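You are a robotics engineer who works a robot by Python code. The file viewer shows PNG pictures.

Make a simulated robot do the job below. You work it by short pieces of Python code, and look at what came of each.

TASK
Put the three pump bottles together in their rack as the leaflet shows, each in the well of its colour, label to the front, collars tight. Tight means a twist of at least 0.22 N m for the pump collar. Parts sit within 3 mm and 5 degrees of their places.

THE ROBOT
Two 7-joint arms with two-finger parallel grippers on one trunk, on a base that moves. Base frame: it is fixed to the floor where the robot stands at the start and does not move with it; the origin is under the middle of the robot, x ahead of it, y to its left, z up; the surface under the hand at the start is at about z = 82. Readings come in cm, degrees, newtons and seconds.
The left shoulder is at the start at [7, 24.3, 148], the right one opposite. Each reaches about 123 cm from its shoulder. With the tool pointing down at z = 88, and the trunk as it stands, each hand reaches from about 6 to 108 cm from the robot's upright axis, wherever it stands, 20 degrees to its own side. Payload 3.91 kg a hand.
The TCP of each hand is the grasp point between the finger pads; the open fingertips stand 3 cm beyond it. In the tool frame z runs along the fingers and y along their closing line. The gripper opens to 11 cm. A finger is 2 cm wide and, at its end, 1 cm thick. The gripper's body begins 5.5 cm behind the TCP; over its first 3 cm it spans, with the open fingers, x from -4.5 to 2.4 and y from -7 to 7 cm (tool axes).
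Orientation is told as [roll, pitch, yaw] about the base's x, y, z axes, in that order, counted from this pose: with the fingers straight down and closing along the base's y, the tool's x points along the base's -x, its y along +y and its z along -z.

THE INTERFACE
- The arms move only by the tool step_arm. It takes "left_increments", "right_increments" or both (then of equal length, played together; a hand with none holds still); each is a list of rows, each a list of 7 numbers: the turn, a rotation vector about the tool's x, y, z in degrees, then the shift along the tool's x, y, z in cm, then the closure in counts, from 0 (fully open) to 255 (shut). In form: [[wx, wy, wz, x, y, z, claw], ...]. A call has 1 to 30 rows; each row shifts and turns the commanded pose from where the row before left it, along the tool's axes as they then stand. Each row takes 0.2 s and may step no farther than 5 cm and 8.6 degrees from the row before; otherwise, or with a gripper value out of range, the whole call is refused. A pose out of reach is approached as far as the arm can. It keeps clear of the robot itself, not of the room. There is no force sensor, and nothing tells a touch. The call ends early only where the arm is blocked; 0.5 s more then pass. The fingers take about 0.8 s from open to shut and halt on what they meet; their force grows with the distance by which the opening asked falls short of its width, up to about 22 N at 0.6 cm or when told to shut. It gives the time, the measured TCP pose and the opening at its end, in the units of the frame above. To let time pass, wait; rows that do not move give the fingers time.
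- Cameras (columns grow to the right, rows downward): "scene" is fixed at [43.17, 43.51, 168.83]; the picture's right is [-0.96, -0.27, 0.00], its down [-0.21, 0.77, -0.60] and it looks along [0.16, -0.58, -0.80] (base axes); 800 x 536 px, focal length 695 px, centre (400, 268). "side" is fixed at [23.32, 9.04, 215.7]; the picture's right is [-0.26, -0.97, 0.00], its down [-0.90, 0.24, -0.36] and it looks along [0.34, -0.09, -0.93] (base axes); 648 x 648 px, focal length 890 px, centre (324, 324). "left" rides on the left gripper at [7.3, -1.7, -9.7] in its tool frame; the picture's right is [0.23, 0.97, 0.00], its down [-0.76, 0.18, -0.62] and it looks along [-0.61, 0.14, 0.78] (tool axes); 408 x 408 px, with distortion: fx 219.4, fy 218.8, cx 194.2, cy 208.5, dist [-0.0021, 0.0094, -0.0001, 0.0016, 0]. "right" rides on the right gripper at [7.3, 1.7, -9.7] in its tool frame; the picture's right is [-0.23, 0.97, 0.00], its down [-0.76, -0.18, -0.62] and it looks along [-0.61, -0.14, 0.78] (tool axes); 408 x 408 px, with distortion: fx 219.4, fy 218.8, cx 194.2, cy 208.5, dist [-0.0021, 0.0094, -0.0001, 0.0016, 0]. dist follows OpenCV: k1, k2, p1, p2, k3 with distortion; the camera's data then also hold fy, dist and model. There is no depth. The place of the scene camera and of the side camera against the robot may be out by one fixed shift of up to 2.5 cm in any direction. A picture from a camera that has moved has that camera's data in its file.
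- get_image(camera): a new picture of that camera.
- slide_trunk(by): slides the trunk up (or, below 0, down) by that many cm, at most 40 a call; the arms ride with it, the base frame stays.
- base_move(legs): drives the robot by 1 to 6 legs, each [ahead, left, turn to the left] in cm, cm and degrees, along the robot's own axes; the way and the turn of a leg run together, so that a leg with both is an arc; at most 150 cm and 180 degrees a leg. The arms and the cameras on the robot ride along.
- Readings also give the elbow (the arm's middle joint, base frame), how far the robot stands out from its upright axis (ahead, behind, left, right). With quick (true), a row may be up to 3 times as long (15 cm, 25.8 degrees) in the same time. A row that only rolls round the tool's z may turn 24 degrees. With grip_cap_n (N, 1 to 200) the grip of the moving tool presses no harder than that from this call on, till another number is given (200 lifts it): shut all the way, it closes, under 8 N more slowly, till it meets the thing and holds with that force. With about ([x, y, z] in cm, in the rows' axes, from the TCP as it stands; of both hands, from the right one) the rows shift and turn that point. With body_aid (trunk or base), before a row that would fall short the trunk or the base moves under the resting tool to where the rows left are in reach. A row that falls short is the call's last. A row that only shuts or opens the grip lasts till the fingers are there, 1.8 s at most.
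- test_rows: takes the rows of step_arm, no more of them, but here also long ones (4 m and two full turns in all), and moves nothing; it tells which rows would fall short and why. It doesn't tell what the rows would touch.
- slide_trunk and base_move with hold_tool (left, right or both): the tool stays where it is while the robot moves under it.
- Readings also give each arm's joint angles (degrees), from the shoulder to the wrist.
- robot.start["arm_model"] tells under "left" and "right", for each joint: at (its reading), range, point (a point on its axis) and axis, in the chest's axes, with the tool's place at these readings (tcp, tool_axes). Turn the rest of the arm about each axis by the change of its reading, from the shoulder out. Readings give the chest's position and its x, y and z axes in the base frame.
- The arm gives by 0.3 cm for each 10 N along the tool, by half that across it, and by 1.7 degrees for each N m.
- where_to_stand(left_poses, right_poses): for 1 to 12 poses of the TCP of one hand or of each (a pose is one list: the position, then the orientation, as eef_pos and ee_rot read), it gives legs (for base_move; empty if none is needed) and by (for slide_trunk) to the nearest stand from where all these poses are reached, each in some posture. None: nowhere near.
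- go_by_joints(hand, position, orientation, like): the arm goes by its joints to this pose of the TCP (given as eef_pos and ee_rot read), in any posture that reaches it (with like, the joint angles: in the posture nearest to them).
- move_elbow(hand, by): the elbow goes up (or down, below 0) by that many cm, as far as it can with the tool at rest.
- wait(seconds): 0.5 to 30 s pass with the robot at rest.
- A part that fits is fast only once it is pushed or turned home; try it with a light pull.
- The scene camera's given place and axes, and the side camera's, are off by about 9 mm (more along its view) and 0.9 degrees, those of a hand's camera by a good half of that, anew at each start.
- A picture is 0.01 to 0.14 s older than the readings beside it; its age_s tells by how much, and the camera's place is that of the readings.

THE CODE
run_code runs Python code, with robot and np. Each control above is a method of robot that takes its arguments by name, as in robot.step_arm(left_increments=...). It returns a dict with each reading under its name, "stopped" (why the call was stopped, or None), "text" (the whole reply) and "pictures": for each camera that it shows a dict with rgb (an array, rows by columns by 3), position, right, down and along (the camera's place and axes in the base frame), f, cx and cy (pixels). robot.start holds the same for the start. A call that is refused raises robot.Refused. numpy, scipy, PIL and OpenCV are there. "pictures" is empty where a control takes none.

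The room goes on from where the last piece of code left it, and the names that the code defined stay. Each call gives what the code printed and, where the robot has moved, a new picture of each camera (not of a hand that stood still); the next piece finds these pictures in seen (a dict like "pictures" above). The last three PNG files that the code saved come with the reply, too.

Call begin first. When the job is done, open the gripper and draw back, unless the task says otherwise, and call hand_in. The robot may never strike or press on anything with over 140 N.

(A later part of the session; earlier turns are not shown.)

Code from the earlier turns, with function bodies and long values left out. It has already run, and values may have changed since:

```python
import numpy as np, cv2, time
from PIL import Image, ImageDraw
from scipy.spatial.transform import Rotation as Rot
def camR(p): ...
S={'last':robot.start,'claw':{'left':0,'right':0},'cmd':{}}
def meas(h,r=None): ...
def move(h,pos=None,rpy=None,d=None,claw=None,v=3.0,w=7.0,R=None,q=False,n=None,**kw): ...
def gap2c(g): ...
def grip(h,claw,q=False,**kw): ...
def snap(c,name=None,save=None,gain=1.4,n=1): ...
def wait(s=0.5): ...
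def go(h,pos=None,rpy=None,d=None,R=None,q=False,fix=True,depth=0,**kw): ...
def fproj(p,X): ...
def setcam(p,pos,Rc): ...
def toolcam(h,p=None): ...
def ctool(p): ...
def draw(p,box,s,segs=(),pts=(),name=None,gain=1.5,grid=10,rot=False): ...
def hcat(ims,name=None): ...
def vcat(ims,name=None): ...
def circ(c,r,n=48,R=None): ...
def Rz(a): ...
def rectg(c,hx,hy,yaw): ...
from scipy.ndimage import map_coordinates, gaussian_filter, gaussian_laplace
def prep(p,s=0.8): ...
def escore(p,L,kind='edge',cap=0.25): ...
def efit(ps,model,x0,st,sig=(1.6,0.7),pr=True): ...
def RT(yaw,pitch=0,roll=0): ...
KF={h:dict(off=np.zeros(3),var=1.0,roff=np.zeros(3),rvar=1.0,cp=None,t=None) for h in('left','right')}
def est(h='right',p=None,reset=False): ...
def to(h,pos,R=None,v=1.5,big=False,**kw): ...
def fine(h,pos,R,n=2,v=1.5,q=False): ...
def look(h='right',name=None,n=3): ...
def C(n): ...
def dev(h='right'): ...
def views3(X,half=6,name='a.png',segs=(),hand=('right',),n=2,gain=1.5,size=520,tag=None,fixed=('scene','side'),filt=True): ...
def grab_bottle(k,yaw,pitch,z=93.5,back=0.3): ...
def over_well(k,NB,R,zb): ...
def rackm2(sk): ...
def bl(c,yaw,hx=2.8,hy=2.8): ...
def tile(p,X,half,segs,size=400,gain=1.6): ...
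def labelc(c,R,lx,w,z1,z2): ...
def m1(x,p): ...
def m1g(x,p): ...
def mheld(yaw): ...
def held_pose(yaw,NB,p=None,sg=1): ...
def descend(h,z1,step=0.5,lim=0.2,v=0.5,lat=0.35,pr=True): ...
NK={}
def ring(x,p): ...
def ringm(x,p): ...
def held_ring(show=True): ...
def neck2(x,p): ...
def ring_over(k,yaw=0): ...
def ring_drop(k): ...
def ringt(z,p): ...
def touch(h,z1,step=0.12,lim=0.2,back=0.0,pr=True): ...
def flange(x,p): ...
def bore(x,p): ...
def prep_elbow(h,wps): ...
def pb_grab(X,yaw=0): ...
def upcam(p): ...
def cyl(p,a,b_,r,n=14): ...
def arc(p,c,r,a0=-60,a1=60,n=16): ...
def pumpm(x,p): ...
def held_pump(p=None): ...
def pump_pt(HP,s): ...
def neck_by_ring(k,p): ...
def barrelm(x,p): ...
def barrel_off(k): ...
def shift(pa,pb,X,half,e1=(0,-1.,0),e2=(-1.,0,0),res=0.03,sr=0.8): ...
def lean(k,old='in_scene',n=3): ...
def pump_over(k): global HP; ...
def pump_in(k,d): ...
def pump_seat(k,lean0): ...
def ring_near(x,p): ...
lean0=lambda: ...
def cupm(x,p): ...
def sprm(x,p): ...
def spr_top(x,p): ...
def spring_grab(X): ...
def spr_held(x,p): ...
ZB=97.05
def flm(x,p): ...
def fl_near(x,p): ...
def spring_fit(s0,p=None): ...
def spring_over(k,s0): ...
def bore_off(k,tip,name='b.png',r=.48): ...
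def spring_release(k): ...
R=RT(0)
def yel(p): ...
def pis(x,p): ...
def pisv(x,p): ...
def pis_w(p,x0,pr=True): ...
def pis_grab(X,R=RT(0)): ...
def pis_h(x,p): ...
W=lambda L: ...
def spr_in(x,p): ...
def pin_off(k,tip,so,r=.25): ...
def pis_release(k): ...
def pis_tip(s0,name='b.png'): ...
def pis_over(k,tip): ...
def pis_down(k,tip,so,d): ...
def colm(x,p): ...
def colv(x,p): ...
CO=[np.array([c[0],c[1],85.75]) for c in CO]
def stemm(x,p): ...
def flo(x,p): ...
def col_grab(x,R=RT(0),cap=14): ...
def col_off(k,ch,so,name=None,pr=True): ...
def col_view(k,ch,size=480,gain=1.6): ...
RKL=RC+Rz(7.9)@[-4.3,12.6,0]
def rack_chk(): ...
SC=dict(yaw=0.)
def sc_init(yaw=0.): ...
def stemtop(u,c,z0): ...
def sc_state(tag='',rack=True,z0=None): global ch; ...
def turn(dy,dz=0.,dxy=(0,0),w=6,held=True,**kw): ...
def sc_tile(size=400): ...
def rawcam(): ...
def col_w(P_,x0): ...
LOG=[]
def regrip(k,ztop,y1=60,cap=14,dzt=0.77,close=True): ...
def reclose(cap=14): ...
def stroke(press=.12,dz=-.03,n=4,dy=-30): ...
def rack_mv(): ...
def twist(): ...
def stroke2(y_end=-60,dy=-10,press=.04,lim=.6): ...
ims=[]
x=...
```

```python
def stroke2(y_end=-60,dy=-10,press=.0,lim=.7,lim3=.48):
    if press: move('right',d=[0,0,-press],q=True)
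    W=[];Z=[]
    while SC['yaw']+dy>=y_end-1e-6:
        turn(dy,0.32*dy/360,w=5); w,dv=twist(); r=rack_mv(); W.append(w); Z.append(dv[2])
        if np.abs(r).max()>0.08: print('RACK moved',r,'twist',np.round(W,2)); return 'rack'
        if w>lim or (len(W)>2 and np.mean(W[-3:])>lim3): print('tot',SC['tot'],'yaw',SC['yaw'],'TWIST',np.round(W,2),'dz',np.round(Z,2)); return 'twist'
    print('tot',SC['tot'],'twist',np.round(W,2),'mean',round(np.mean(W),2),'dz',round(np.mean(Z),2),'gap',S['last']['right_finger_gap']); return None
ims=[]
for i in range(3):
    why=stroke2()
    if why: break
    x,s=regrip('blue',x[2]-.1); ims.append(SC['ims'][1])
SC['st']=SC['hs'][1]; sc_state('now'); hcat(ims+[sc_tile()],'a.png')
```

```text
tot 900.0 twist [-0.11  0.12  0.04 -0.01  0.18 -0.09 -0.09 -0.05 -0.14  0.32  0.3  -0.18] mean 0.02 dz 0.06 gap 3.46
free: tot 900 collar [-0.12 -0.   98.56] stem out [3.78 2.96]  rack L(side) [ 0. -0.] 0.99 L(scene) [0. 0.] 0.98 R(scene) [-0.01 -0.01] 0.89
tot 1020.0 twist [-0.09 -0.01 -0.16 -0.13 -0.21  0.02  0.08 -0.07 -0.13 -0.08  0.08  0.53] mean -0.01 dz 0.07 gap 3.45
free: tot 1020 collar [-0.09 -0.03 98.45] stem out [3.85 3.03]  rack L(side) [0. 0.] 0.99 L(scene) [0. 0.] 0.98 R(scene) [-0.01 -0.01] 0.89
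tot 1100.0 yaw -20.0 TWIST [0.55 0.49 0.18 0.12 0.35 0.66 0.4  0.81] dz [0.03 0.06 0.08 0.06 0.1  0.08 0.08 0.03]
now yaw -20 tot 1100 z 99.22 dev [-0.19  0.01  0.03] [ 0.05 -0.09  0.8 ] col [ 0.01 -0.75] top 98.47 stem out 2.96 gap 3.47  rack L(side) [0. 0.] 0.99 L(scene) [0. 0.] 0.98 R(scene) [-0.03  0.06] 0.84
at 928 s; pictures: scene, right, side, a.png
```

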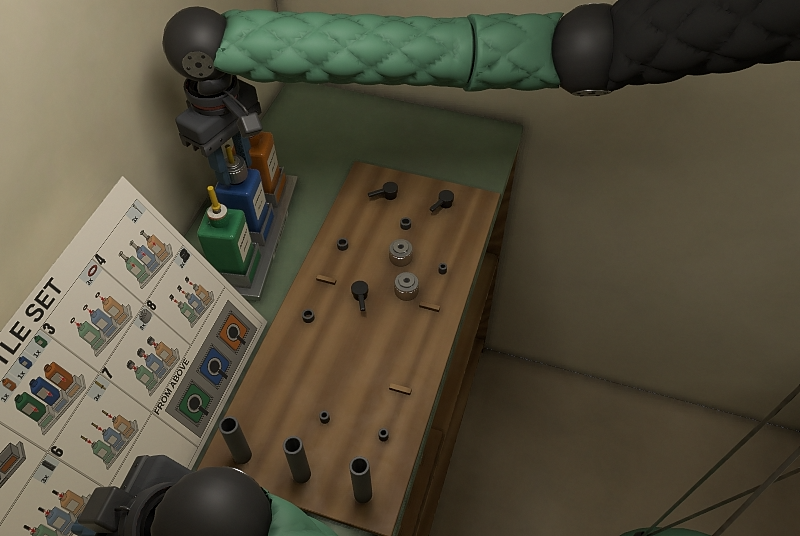

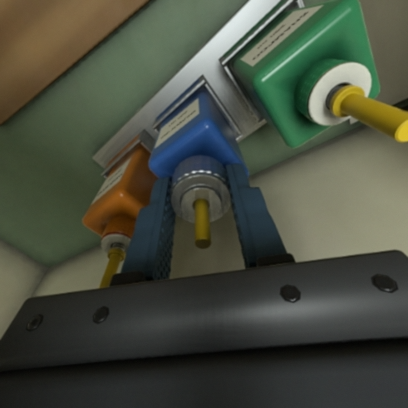

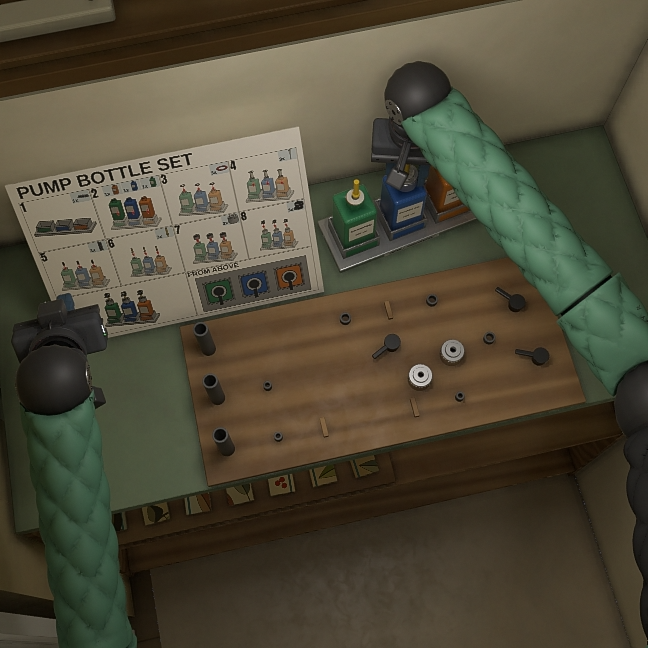

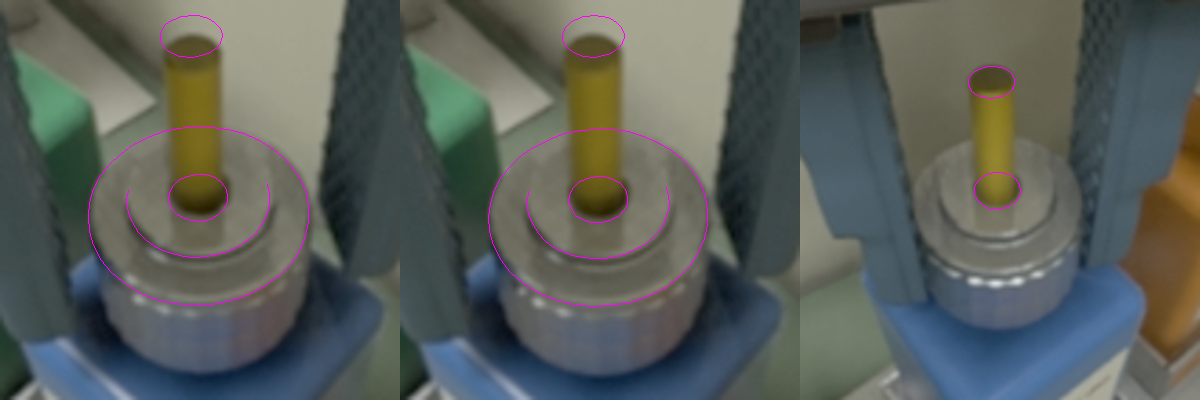

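```python
from scipy.optimize import least_squares
def rays(p,uv):
    K=np.array([[219.4,0,194.2],[0,218.8,208.5],[0,0,1]]); un=cv2.undistortPoints(uv.reshape(-1,1,2).astype(float),K,np.array([-0.0021,0.0094,-0.0001,0.0016,0])).reshape(-1,2)
    v=un[:,:1]*np.array(p['right'])+un[:,1:]*np.array(p['down'])+np.array(p['along']); return v/np.linalg.norm(v,axis=1)[:,None]
def cast(p,uv):
    v=rays(p,uv); o=np.array(p['position']); T=np.where(v[:,2]<-.05,(82.9-o[2])/np.minimum(v[:,2],-.05),1e3); lab=np.zeros(len(v),int)
    tw=np.where(v[:,0]>.01,(97-o[0])/np.maximum(v[:,0],.01),1e3); lab[tw<T]=-1
    Q=Rz(7.9)
    for i,kk in enumerate(NK):
        for lo,hi in(([-2.8,-2.8,83],[2.8,2.8,94.6]),([-1.5,-1.5,94],[1.5,1.5,97.05]),([-.6,-.6,97],[.6,.6,101.5]),([-3.4,-3.4,83],[3.4,3.4,86])):
            oo=(o-np.r_[NK[kk][:2],0])@Q; vv=v@Q+1e-9; a=(np.array(lo)-oo)/vv; b=(np.array(hi)-oo)/vv
            t0=np.minimum(a,b).max(1); t1=np.maximum(a,b).min(1); h=(t0<t1)&(t0>0)&(t0<T); T[h]=t0[h]; lab[h]=i+1
    return o+v*T[:,None],lab
def hpimg(p):
    f=np.log(p['rgb'].astype(float)+20).mean(2); return gaussian_filter(f,.8)-gaussian_filter(f,4)
def motion(pa,pb,k,own=False):
    "small motion of the hand from picture a to b: turn about the TCP (deg), shift (cm)"
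    A,B=hpimg(pa),hpimg(pb); g=np.hypot(*np.gradient(A)); vv,uu=np.nonzero(g>0.012)
    ok=(uu>6)&(uu<401)&(vv>6)&(vv<285-uu*.11-12)&~((vv>150)&(np.abs(uu-200)<62+(vv-150)*.55))
    uv=np.c_[uu,vv][ok]; X,lab=cast(pa,uv); me=list(NK).index(k)+1
    s=((lab==me) if own else (lab>=0)&(lab!=me))&(np.linalg.norm(X-pa['position'],axis=1)<60); X=X[s]; t=pa['tool'][0]
    a=map_coordinates(A,fproj(pa,X).T[::-1],order=1)
    def f(y):
        Xm=t+(X-t-y[3:6])@Rot.from_rotvec(y[:3],degrees=True).as_matrix()
        return np.r_[map_coordinates(B,fproj(pa,Xm).T[::-1],order=1,mode='nearest')*(1+y[6])-a,0.01*y[:2],0.01*y[3:6]]
    r=least_squares(f,np.zeros(7)+1e-3,loss='soft_l1',f_scale=0.01,x_scale=[.1,.1,.1,.03,.03,.03,.1],diff_step=None)
    return r.x[:3],r.x[3:6],len(X),round(float(np.std(r.fun)/np.std(a)),2)
def rawcam(n=4):
    p=snap('right',n=n); t,Rt=ctool(p); m,mR=meas('right'); t=(t+m)/2; tc=toolcam('right',p)
    q=setcam(p,t+Rt@tc['position'],Rt@camR(tc).T); q['tool']=(t,Rt); q['done']=True; return q
pA=rawcam(6); wait(1); pA2=rawcam(6); print('hold 1 s',motion(pA,pA2,'blue'))
grip('right',gap2c(4.1),q=True); wait(.7); pB=rawcam(6); print('release',motion(pA2,pB,'blue'),twist())
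print('own bottle',motion(pA2,pB,'blue',own=True))
hcat([Image.fromarray(np.clip(128+(hpimg(pA2)-hpimg(pB))*900,0,255).astype(np.uint8)).convert('RGB').resize((816,816))],'a.png')
```

```text
hold 1 s (array([ 0.09,  0.01, -0.32]), array([ 0.  , -0.02, -0.  ]), 22645, 0.11)
release (array([-0.24,  0.03, -0.28]), array([0.09, 0.06, 0.  ]), 22595, 0.17) (np.float64(0.2829259854135672), array([-0.03,  0.06,  0.09]))
own bottle (array([-0.15,  0.1 , -0.24]), array([0.11, 0.04, 0.04]), 3665, 0.13)
at 931 s; pictures: scene, right, side, a.png
```

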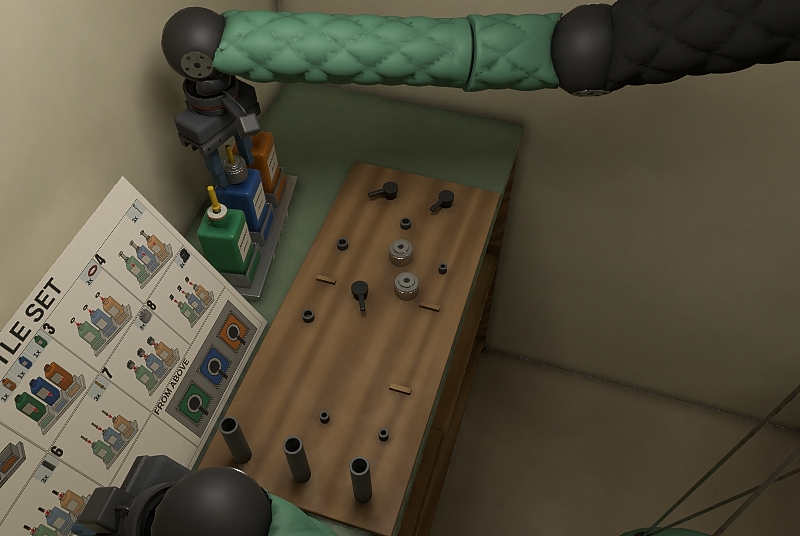

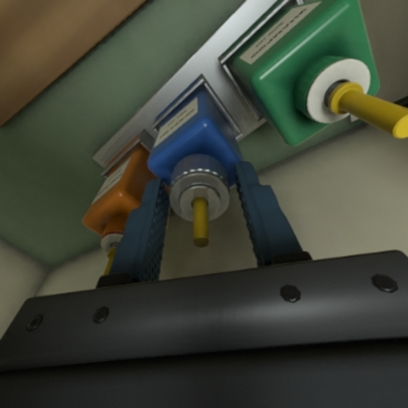

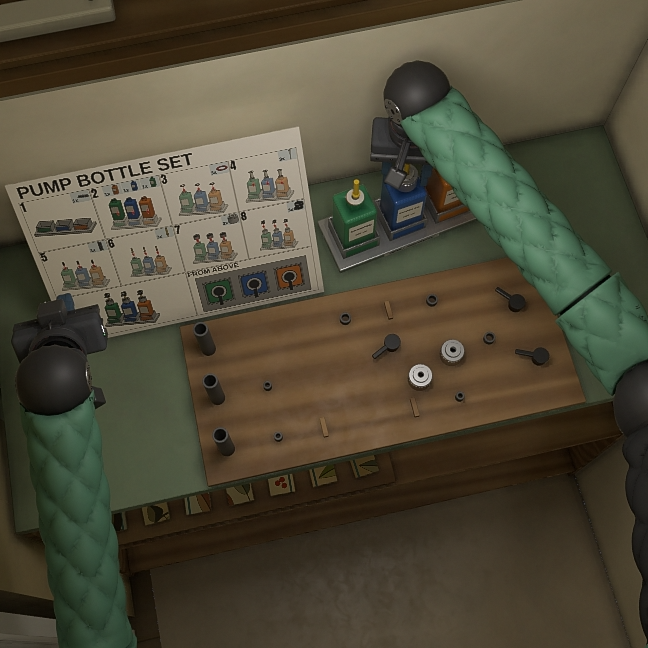

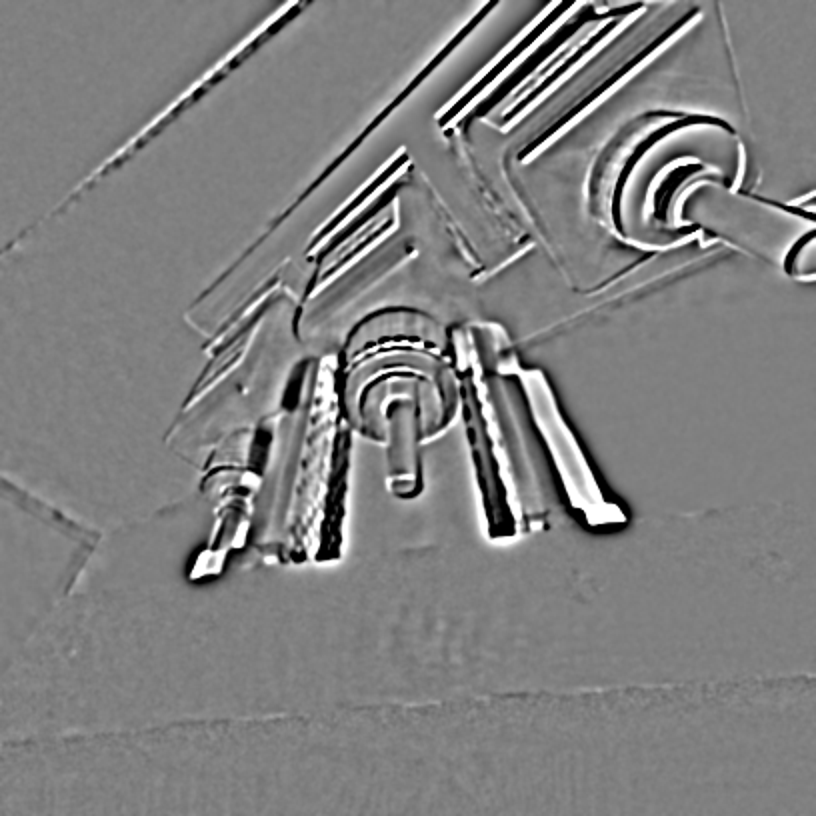

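```python
def unwrap(p,c,r=1.8,z0=-2.6,z1=-.2,a=70):
    u=upcam(p); th=np.radians(180+13+np.arange(-a,a+.1,.5)); zz=np.arange(z1,z0,-.02)
    X=np.stack(np.broadcast_arrays(c[0]+r*np.cos(th)[None],c[1]+r*np.sin(th)[None],c[2]+zz[:,None]),-1); uv=fproj(u,X.reshape(-1,3))
    return np.stack([map_coordinates(p['rgb'][...,i].astype(float),uv.T[::-1],order=3) for i in range(3)],-1).reshape(len(zz),len(th),3),np.degrees(th),zz
def colfit(p,c0=(0,0,-.77)): return efit([upcam(p)],colv,c0,[.04,.04,0],sig=(1.4,.7),pr=False)
ims=[]
for p in(pA,pA2,pB):
    c=colfit(p); im,th,zz=unwrap(p,c); print(c); ims.append(Image.fromarray(np.clip(im*1.5,0,255).astype(np.uint8)).resize((281*3,120*2)))
    g=np.log(im.mean(2)+20); 
    for nm,(a,b) in dict(bead=(-.55,-1.05),wall=(-1.2,-2.3)).items():
        pr=g[(zz<a)&(zz>b)].mean(0); pr=(pr-gaussian_filter(pr,14))*np.hanning(len(pr))
        sp={N:np.sum(pr*np.exp(-1j*N*np.radians(th))) for N in range(14,41)}; N=max(sp,key=lambda n:abs(sp[n])); print(nm,N,round(abs(sp[N]),2),round(-np.degrees(np.angle(sp[24]))/24,2),round(abs(sp[24]),2))
vcat(ims,'a.png')
```

```text
[ 0.02  0.01 -0.77]
bead 25 7.81 1.32 7.31
wall 26 0.62 1.66 0.3
[ 0.02  0.01 -0.77]
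bead 25 7.65 1.37 7.22
wall 19 0.61 1.37 0.26
[-0.1  -0.05 -0.77]
bead 25 7.32 1.15 6.78
wall 26 0.46 1.56 0.17
at 931 s; pictures: a.png
```

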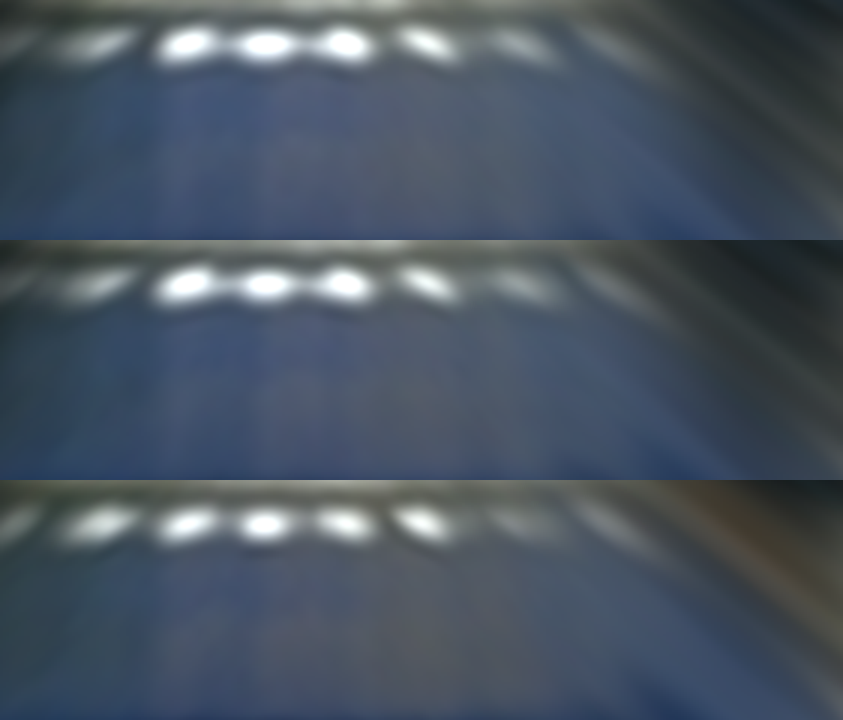

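```python
def bead(p):
    c=colfit(p); im,th,zz=unwrap(p,c); g=np.log(im.mean(2)+20); pr=g[(zz<-.55)&(zz>-1.05)].mean(0); pr=(pr-gaussian_filter(pr,14))*np.hanning(len(pr))
    z=np.sum(pr*np.exp(-1j*24*np.radians(th))); return -np.degrees(np.angle(z))/24,abs(z),c
def wrap15(a): return (a+7.5)%15-7.5
def dry(y0,n,dy=-4,settle=.8):
    "unloaded reference pictures; ends at y0, reached clockwise"
    ref=[]; z0=S['cmd']['right'][0].copy()
    turn(y0+6-SC['yaw'],held=False,w=10); turn(-6,held=False); wait(settle); ref.append(rawcam())
    for i in range(n): turn(dy,held=False); wait(settle); ref.append(rawcam())
    turn(y0+6-SC['yaw'],held=False,w=10); turn(-6,held=False); wait(settle); p=rawcam()
    return ref,p
grip('right',gap2c(4.7),q=True)
c=colfit(pB); mv=Rz(SC['yaw'])@np.r_[c[:2],0]; print(mv); move('right',d=mv*.8,q=True)
REF,p0=dry(20,8); print('repeat',motion(REF[0],p0,'blue'))
for i,p in enumerate(REF): b=bead(p); print(i,round(b[0],2),'world',round(wrap15(b[0]+20-4*i),2),round(b[1],1),b[2])
```

```text
[-0.11 -0.01  0.  ]
repeat (array([0.  , 0.03, 0.17]), array([-0.01,  0.02, -0.02]), 30085, 0.11)
0 5.93 world -4.07 6.6 [ 0.05  0.02 -0.77]
1 -5.1 world -4.1 6.9 [ 0.08  0.04 -0.77]
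2 -0.6 world -3.6 7.2 [ 0.08  0.03 -0.77]
3 3.61 world -3.39 7.0 [ 0.11  0.02 -0.77]
4 7.4 world -3.6 7.6 [ 0.1   0.09 -0.77]
5 -3.5 world -3.5 6.0 [ 0.14  0.01 -0.77]
6 0.25 world -3.75 6.5 [ 0.14  0.02 -0.77]
7 4.03 world -3.97 7.5 [ 0.04  0.02 -0.77]
8 -6.74 world -3.74 7.8 [ 0.03  0.06 -0.77]
at 948 s; pictures: scene, right, side
```

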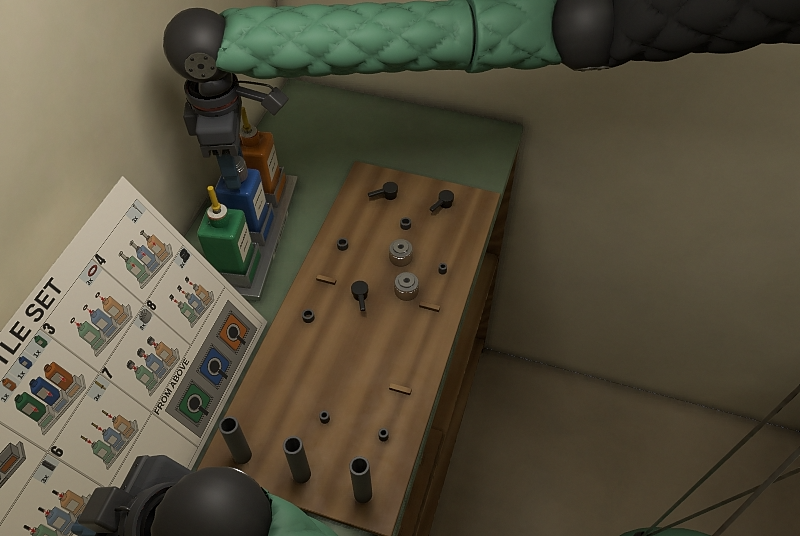

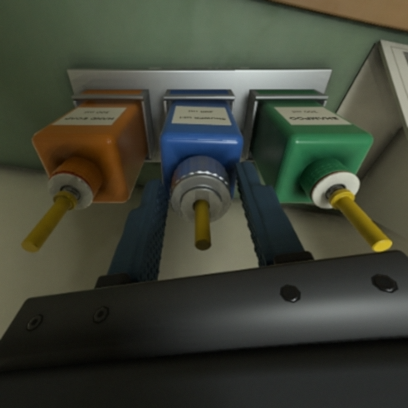

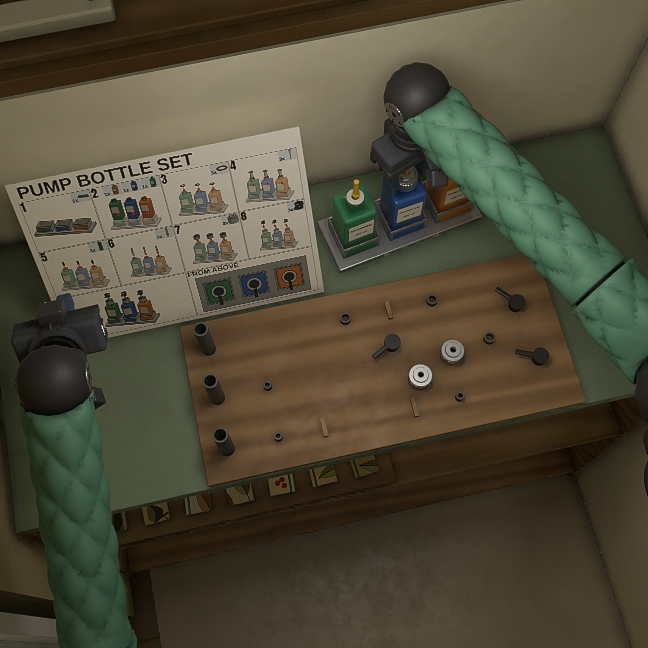

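```python
def loaded(k,ref,dy=-4,settle=.8,cap=200,lim=.9):
    grip('right',255,q=True,grip_cap_n=cap); wait(settle); p=rawcam(); b0=bead(p)[0]; m=motion(ref[0],p,k); print('grip lag',m[0],m[1],'gap',S['last']['right_finger_gap']); out=[]; slip=0; bp=b0
    for i in range(1,len(ref)):
        turn(dy); p1=rawcam(2); wait(settle); p=rawcam(); m=motion(ref[i],p,k); m1=motion(ref[i],p1,k); mo=motion(ref[i],p,k,own=True); b=bead(p); slip+=wrap15(b[0]-bp); bp=b[0]; r=rack_mv()
        print(f"tot {SC['tot']:.0f} lag first {m1[0][2]:.2f} settled {m[0][2]:.2f} deg = {m[0][2]/1.7:.2f} Nm | slip {slip:.1f} | bottle {m[0][2]-mo[0][2]:.2f} | tilt",m[0][:2],'shift',m[1],'rack',r,m[3]); out.append(m[0][2]); SC['p']=p
        if np.abs(r).max()>.08 or m[0][2]>lim or slip>5: break
    return out
out=loaded('blue',REF)
```

```text
grip lag [0.14 0.09 0.22] [-0.   -0.03 -0.02] gap 3.51
tot 1104 lag first 0.53 settled 0.31 deg = 0.18 Nm | slip 3.6 | bottle 0.00 | tilt [0.06 0.06] shift [-0.02  0.05  0.02] rack [0. 0.] 0.13
tot 1108 lag first 0.38 settled 0.26 deg = 0.15 Nm | slip 7.9 | bottle -0.04 | tilt [ 0.25 -0.22] shift [-0.04 -0.01  0.  ] rack [0. 0.] 0.13
at 952 s; pictures: scene, right, side
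```

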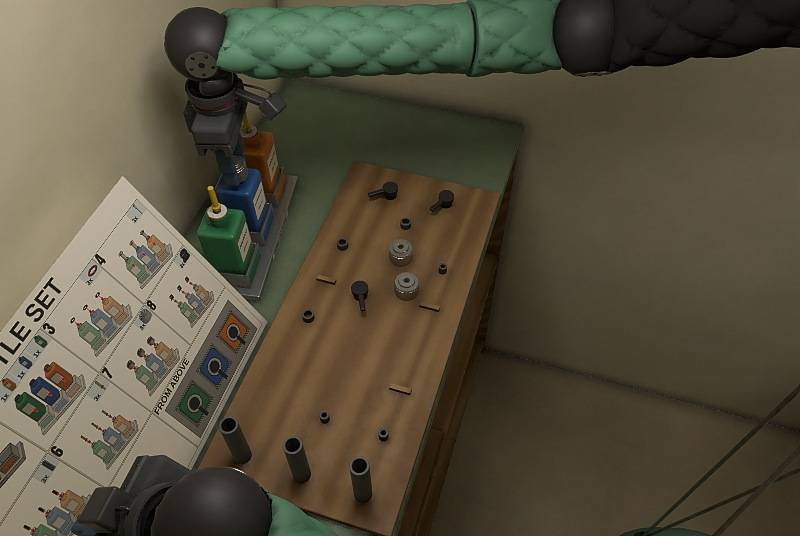

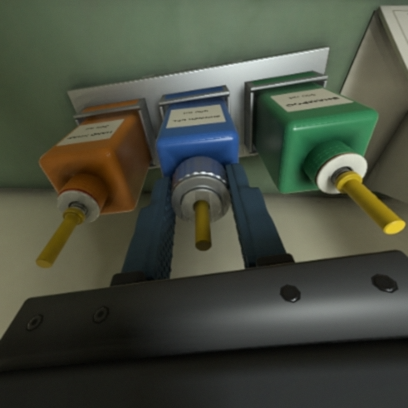

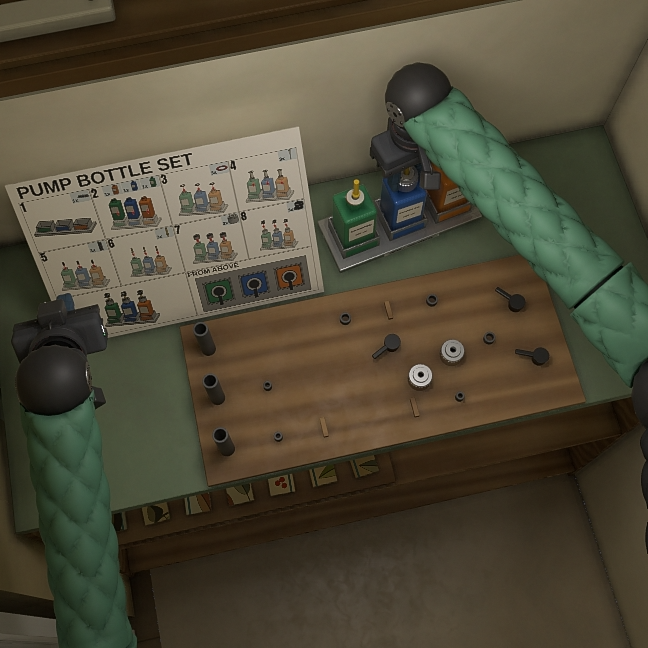

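```python
def springback(k,settle=.8):
    a=rawcam(); j0=S['last']['right_joint angles']; g=S['last']['right_finger_gap']; wait(settle); b=rawcam(); grip('right',gap2c(4.2),q=True); wait(settle); c=rawcam(); j1=S['last']['right_joint angles']
    m1=motion(a,b,k); m2=motion(b,c,k); ba,bb,bc=bead(a),bead(b),bead(c)
    print(f"yaw {SC['yaw']:.0f} gap {g} hold {m1[0][2]:.2f} open {m2[0][2]:.2f} | beads {ba[0]:.2f} {bb[0]:.2f} {bc[0]:.2f} world {wrap15(bc[0]+SC['yaw']):.2f} | tilt",m2[0][:2],'shift',m2[1],'j7',j0[6],j1[6]); return m1[0][2],m2[0][2]
springback('blue')
for i in range(2):
    turn(-6,held=False); print('control',end=' '); springback('blue')
for i in range(3):
    grip('right',255,q=True,grip_cap_n=200); wait(.8); turn(-7,w=7); springback('blue')
print(S['last']['text'])
```

```text
yaw 12 gap 3.45 hold 0.00 open -0.00 | beads -1.42 -1.40 -1.19 world -4.19 | tilt [0.03 0.05] shift [ 0.   -0.03  0.  ] j7 12.8 12.8
control yaw 6 gap 4.15 hold 0.07 open 0.00 | beads 5.18 5.01 4.79 world -4.21 | tilt [-0.  0.] shift [-0. -0. -0.] j7 18.5 18.5
control yaw 0 gap 4.15 hold 0.04 open 0.00 | beads -4.10 -4.29 -4.32 world -4.32 | tilt [-0.01  0.  ] shift [-0.   -0.01  0.  ] j7 24.0 23.9
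yaw -7 gap 3.53 hold -0.17 open -0.49 | beads 1.79 1.78 2.52 world -4.48 | tilt [-0.43 -0.07] shift [ 0.   -0.   -0.01] j7 30.2 30.9
yaw -14 gap 3.51 hold -0.28 open -0.50 | beads -7.04 -6.96 -6.05 world -5.05 | tilt [0.04 0.07] shift [-0.02  0.02 -0.  ] j7 36.8 37.4
yaw -21 gap 3.44 hold -0.18 open -0.29 | beads -0.31 -0.36 -0.10 world -6.10 | tilt [-0.29 -0.02] shift [ 0.03  0.   -0.03] j7 43.2 43.6
t: 973.2
left_eef_pos: [76.92, 34.01, 103.93]
left_ee_rot: [0.3, -49.8, -0.4]
left_finger_gap: 0.0
left_joint angles: [10.1, 5.2, -5.4, 109.8, 0.7, -69.2, 7.0]
left_elbow: [16.08, 39.81, 95.46]
right_eef_pos: [88.03, -18.83, 99.15]
right_ee_rot: [-0.1, -0.2, -20.8]
right_finger_gap: 4.16
right_joint angles: [44.6, 26.8, -38.2, 71.8, 43.5, -97.4, 43.6]
right_elbow: [40.07, -35.73, 114.74]
trunk travel left (down, up): [-92.5, 1.5]
robot x, y, heading: [-3.6, 11.11, -0.2]
stands out: [97.1, 27.0, 35.3, 56.5]
chest position: [-2.37, 10.87, 148.06]
chest axes: [[1.0, 0.0007, -0.0089], [-0.0007, 1.0, 0.0012], [0.0089, -0.0012, 1.0]]
at 973 s; pictures: scene, right, side
```

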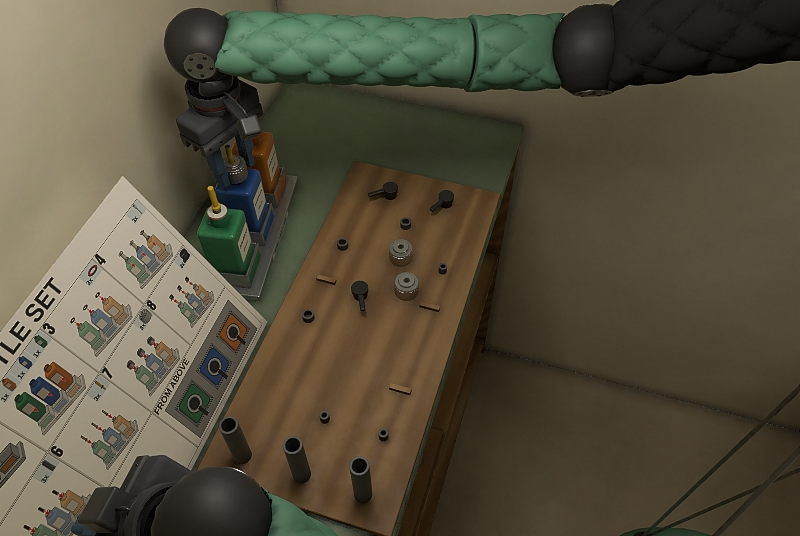

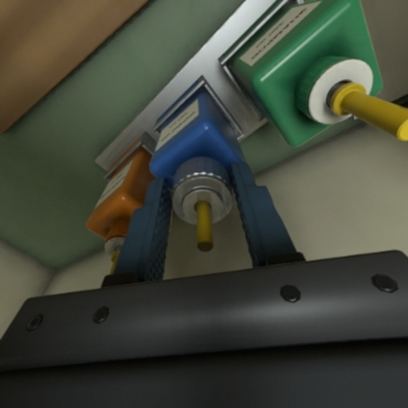

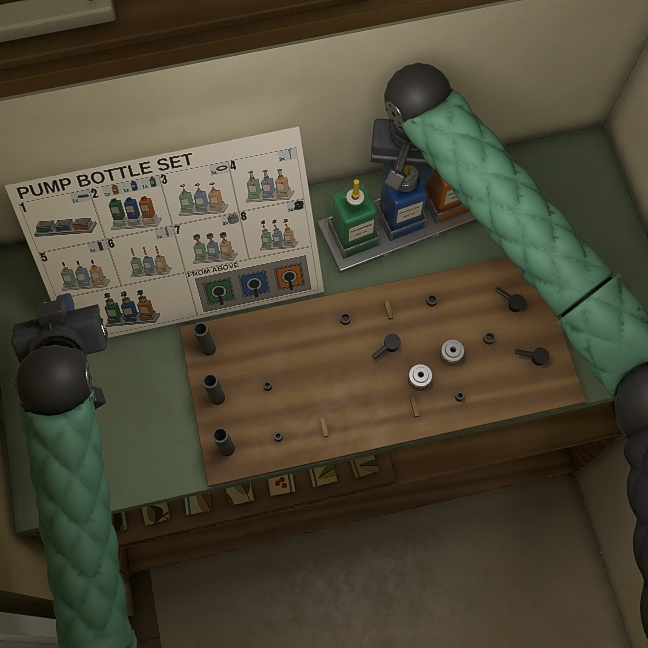

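```python
def slipstroke(k,y0=20,deg=30,w=2.0):
    grip('right',gap2c(4.4),q=True); turn(y0+5-SC['yaw'],held=False,w=10); turn(-5,held=False); p=rawcam(); b,_,c=bead(p); w0=wrap15(b+SC['yaw'])
    move('right',d=.6*Rz(SC['yaw'])@np.r_[np.clip(c[:2],-.15,.15),0],q=True)
    grip('right',255,q=True,grip_cap_n=200); wait(.6); T=[]; bp=bead(rawcam(2))[0]; adv=0; A=[]
    for i in range(int(deg/5)):
        turn(-5,w=w); b=bead(rawcam(2))[0]; adv+=5-(wrap15(b-bp-2.5)+2.5); bp=b; A.append(adv); r=rack_mv(); T.append(twist()[0])
        if np.abs(r).max()>.08: print('RACK',r); break
    print('start world %.2f'%w0,'collar advance',np.round(A,1),'twist',np.round(T,2)); return springback(k)
for i in range(2): slipstroke('blue')
print(rack_chk())
```

```text
start world 3.92 collar advance [ 1.5  1.3  3.5  7.4 10.  11.3] twist [0.44 0.18 1.08 0.8  1.27 0.66]
yaw -10 gap 3.51 hold -0.33 open -0.29 | beads 7.41 -7.47 -7.41 world -2.41 | tilt [-0.26 -0.04] shift [-0.03  0.04 -0.  ] j7 32.7 33.4
start world -2.95 collar advance [2.3 2.8 2.9 2.9 3.6 5.3] twist [0.75 0.5  0.5  0.15 0.62 0.88]
yaw -10 gap 3.43 hold -0.50 open -0.49 | beads 2.15 2.37 2.90 world -7.10 | tilt [0.06 0.05] shift [ 0.   -0.03 -0.  ] j7 32.7 33.5
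 rack L(side) [0.01 0.  ] 0.99 L(scene) [0. 0.] 0.97 R(scene) [-0.03  0.05] 0.85
at 997 s; pictures: scene, right, side
```

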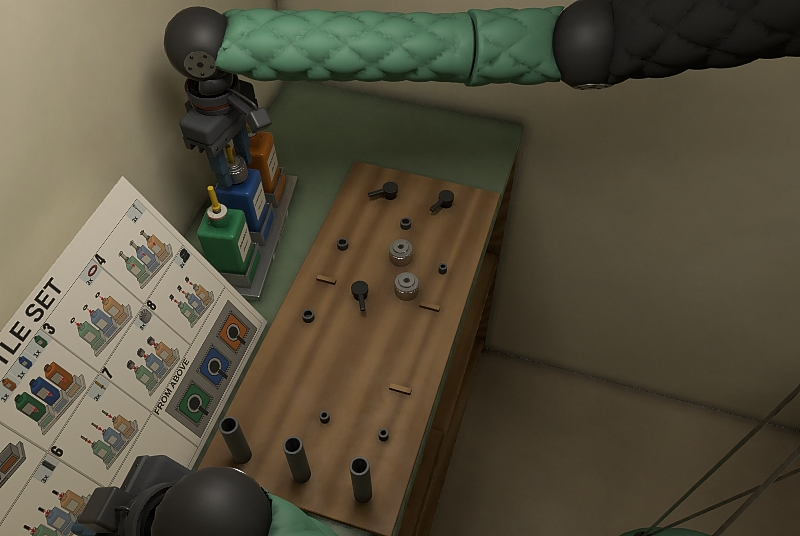

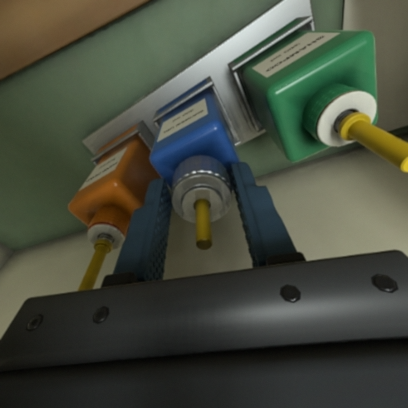

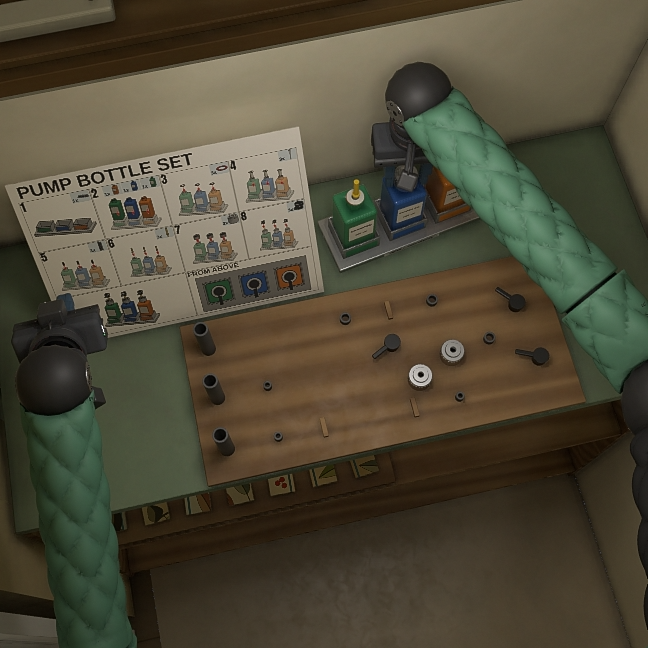

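```python
turn(-60-SC['yaw'],held=False,w=12); x,s=regrip('blue',98.4,close=False); CF={'blue':x}; ims=SC['ims']
turn(-SC['yaw'],held=False,w=12); move('right',d=[0,0,6.5],v=1.5,q=True)
go('right',[76,-14,103],[0,-30,0],v=2.5,q=True); est(reset=True); p=look('right','after_blue',n=6)
go('right',[76,-2,104],[0,-35,0],v=2.5); est(); p2=look('right','leaf8',n=8)
hcat([tile(p,NK['blue']+[0,0,0],6,[],size=600),draw(p2,(0,0,408,300),2.4,[],gain=1.5,grid=0,rot=True)],'a.png')
```

```text
free: tot 1189 collar [-0.14  0.03 98.44] stem out [3.82 3.01]  rack L(side) [0. 0.] 0.99 L(scene) [0. 0.] 0.97 R(scene) [-0.01 -0.01] 0.9
t=1008.9 right pos [ 75.88  -2.29 104.61] rot [  0.3 -35.1  -0.2] gap 4.66 | err [-0.12 -0.29  0.61] [ 0.2 -0.1 -0. ] | j [30, 28, -42, 108, 16, -84, 45] elb [30, -37, 107]
at 1009 s; pictures: scene, right, side, a.png
```

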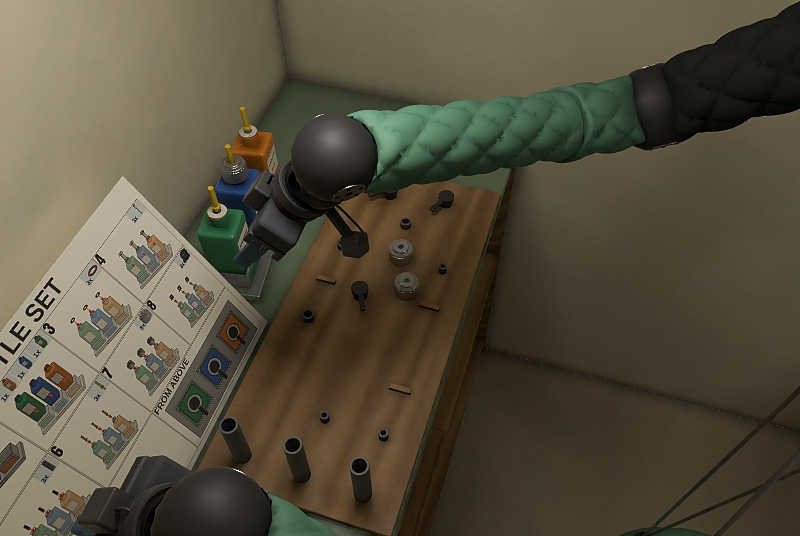

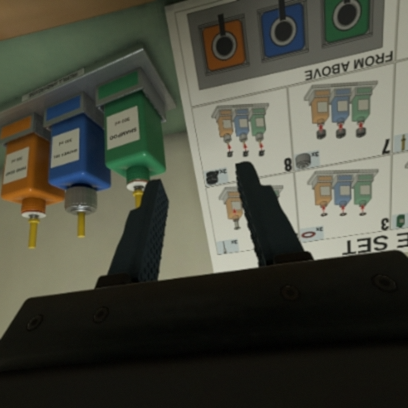

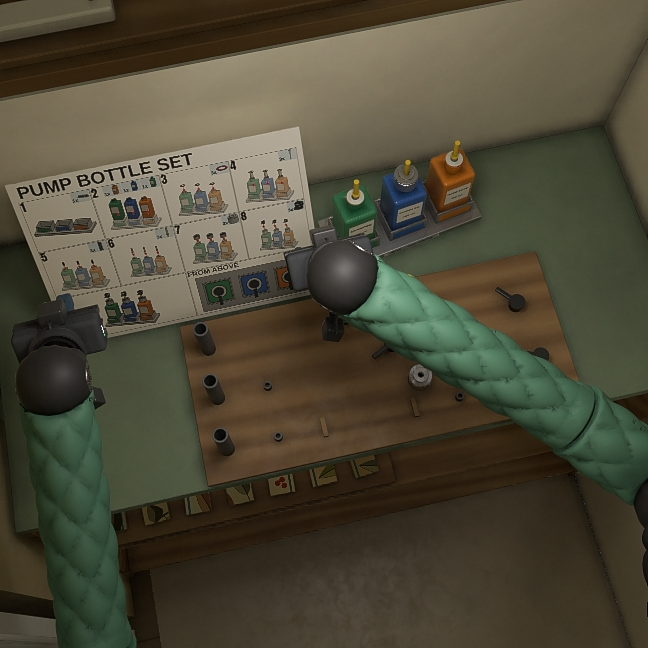

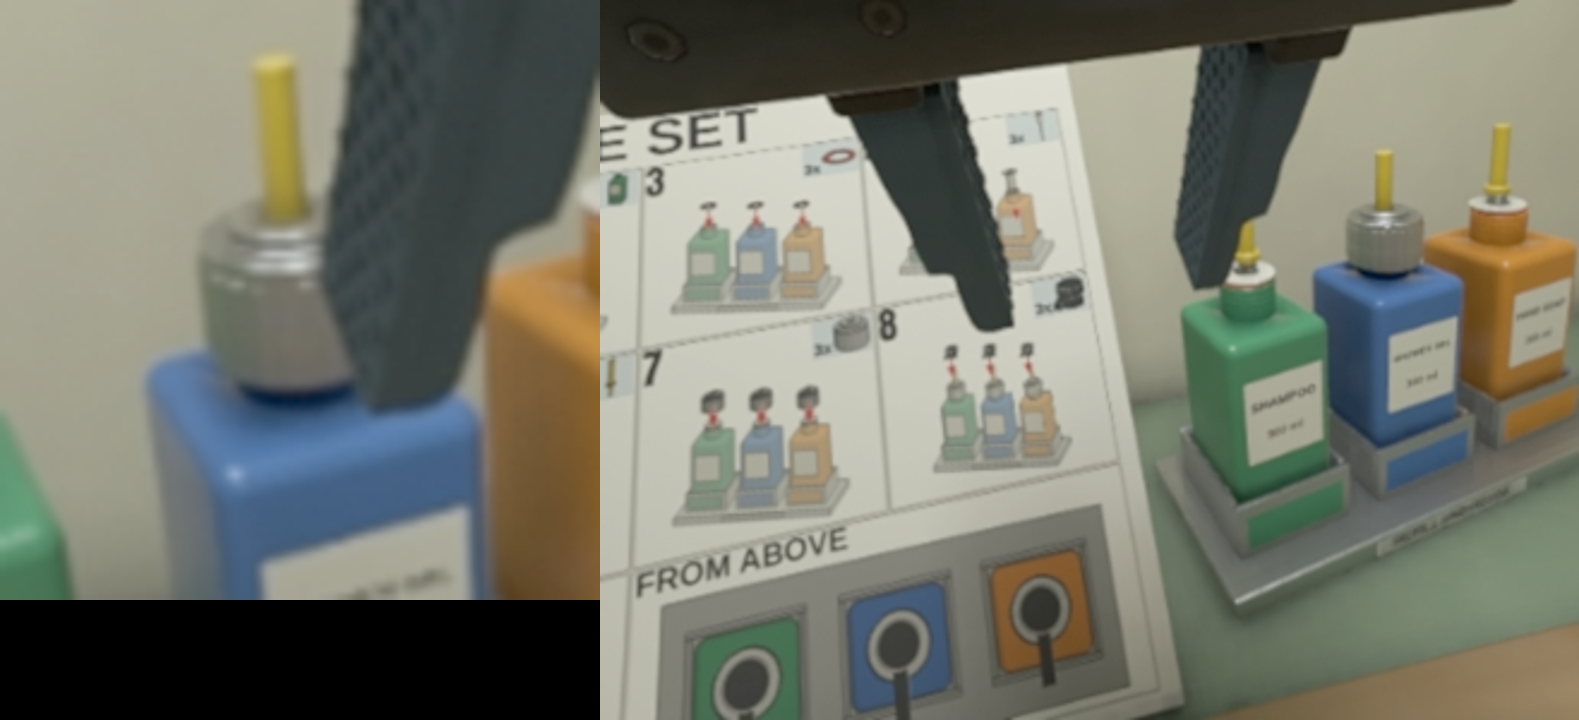

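```python
go('right',[70,-14,98],[0,-10,0],v=2.5,q=True)
X=CO[1]; grip('right',gap2c(4.7),q=True)
go('right',[X[0]+.2,X[1]+.1,89.6],[0,0,0],v=2.5); est()
fine('right',[X[0],X[1],89.6],RT(0)); p=look(n=5); x=efit([p],colv,X,[.06,.06,0])
hcat([tile(p,x-[0,0,1],5.5,[L for L,_ in colv(x,p)]+[rectg([x[0],x[1]+sg*2.95,85.45],1,.6,0) for sg in(1,-1)],size=700)],'a.png')
```

```text
t=1013.8 right pos [ 62.91 -19.75  90.21] rot [ 0.6 -0.2  0. ] gap 4.66 | err [-0.27 -0.01  0.61] [ 0.6 -0.2  0. ] | j [14, 34, -27, 103, 38, -99, 30] elb [18, -42, 104]
fine tool [ 63.   -19.84  89.59] [-0.19  0.16 -0.07] err [ 0.02  0.01 -0.01] [-0.19  0.16 -0.07] off [-0.15 -0.07  0.57] j [15, 34, -27, 103, 37, -99, 30] elb [ 18. -42. 105.]
[ 62.86 -19.89  85.75] score 1.28
at 1015 s; pictures: scene, right, side, a.png
```

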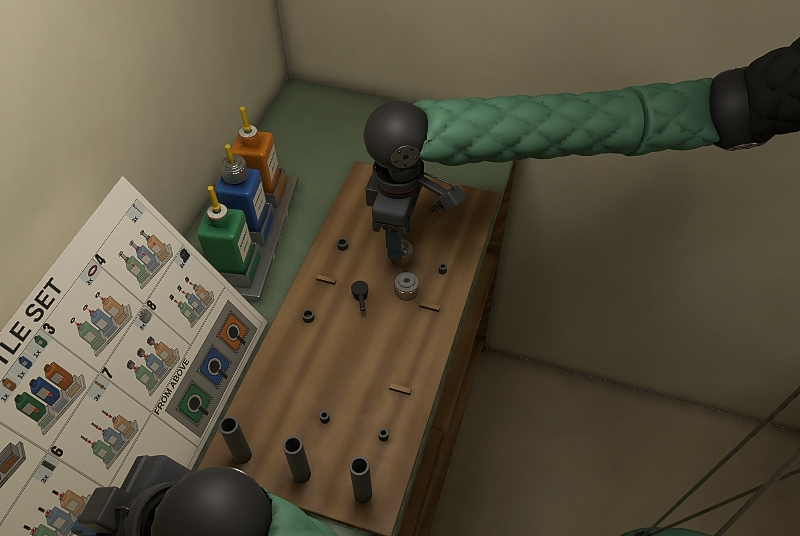

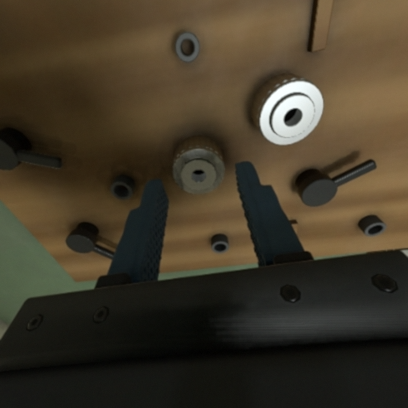

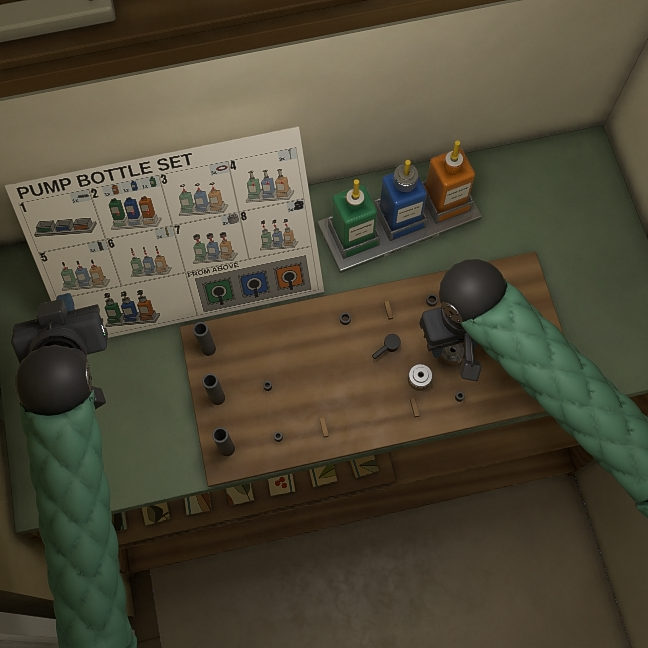

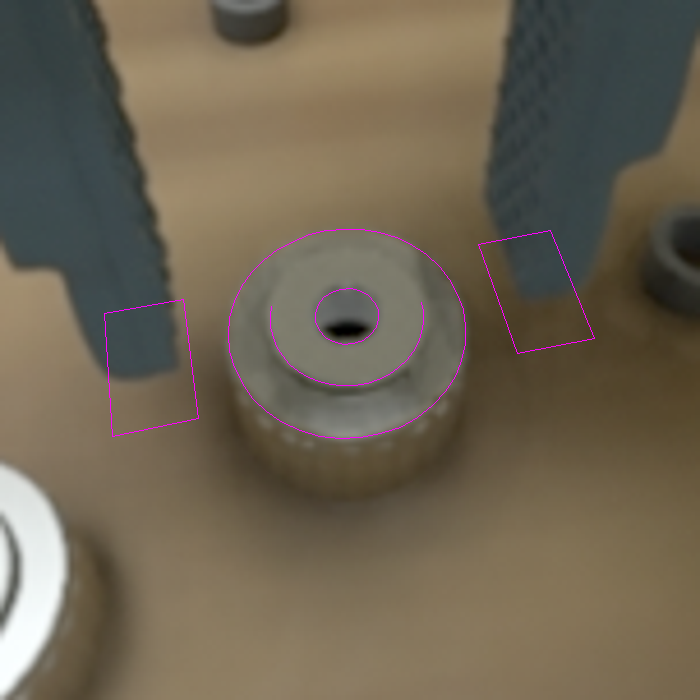

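```python
ch=col_grab(x)
def col_over(k,ch,so):
    n=np.r_[NK[k][:2],ZB]
    go('right',[76,n[1]*.6-7.5,103],R=R,v=2.5,q=True)
    go('right',[n[0]-7,n[1],107.3],R=R,v=2.5,q=True); est()
    to('right',np.r_[n[:2],107.2]+so-[ch[0],ch[1],0],R,v=2,big=True); fine('right',np.r_[n[:2],106.4]+so-[ch[0],ch[1],0],R)
    d,i1=col_off(k,ch,so)
    move('right',d=[.7*d[0],.7*d[1],-1.1],v=.6,q=True); est()
    d,i2=col_off(k,ch,so); hcat([i1,i2],'b.png'); return d
k='orange'; so=np.array([-0.01,0.08,0]); d=col_over(k,ch,so)
```

```text
[ 62.85 -19.83  85.75] score 1.268
fine tool [ 62.83 -19.84  86.51] [ 0.02 -0.11 -0.06] err [-0.03  0.01  0.01] [ 0.02 -0.11 -0.06] off [-0.12 -0.04  0.58] j [14, 34, -28, 100, 36, -95, 29] elb [ 17. -42. 104.]
[ 62.92 -19.88  85.75] score 1.367
fine tool [ 62.9  -19.92  86.51] [-0.01 -0.08 -0.09] err [ 0.01 -0.06  0.01] [-0.01 -0.08 -0.09] off [-0.11 -0.16  0.6 ] j [14, 34, -28, 100, 36, -95, 29] elb [ 17. -42. 104.]
[ 62.88 -19.86  85.75] score 1.32
collar top in tool frame before [-0.03  0.06 -0.76]
t=1019.1 right pos [ 63.04 -19.92  86.5 ] rot [0.2 0.  0.2] gap 3.53 | err [ 0.03 -0.16  0.59] [ 0.3 -0.4 -0.1] | j [14, 34, -28, 100, 36, -96, 28] elb [18, -42, 104]
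(array([ 0.14, -0.03,  0.05]), array([0.17, 0.18, 0.17]))
[-0.1  -0.   -0.76] score 1.308
[-0.47  0.07 -0.76] score 1.543
[-0.24  0.03 -1.14] score 1.605
fine tool [ 89.78 -27.01 106.41] [0.17 0.11 0.12] err [-0.03  0.02  0.01] [0.17 0.11 0.12] off [-0.2  -0.16  0.84] j [47, 29, -31, 71, 42, -103, 16] elb [ 41. -38. 117.]
collar in hand [-0.51  0.08 -0.76] bottom z 102.95 flange-NK [0.08 0.07] stem-hole [0.15 0.03]
collar in hand [-0.51  0.08 -0.76] bottom z 101.81 flange-NK [0.08 0.  ] stem-hole [ 0.08 -0.03]
at 1029 s; pictures: scene, right, side, a.png, b.png
```

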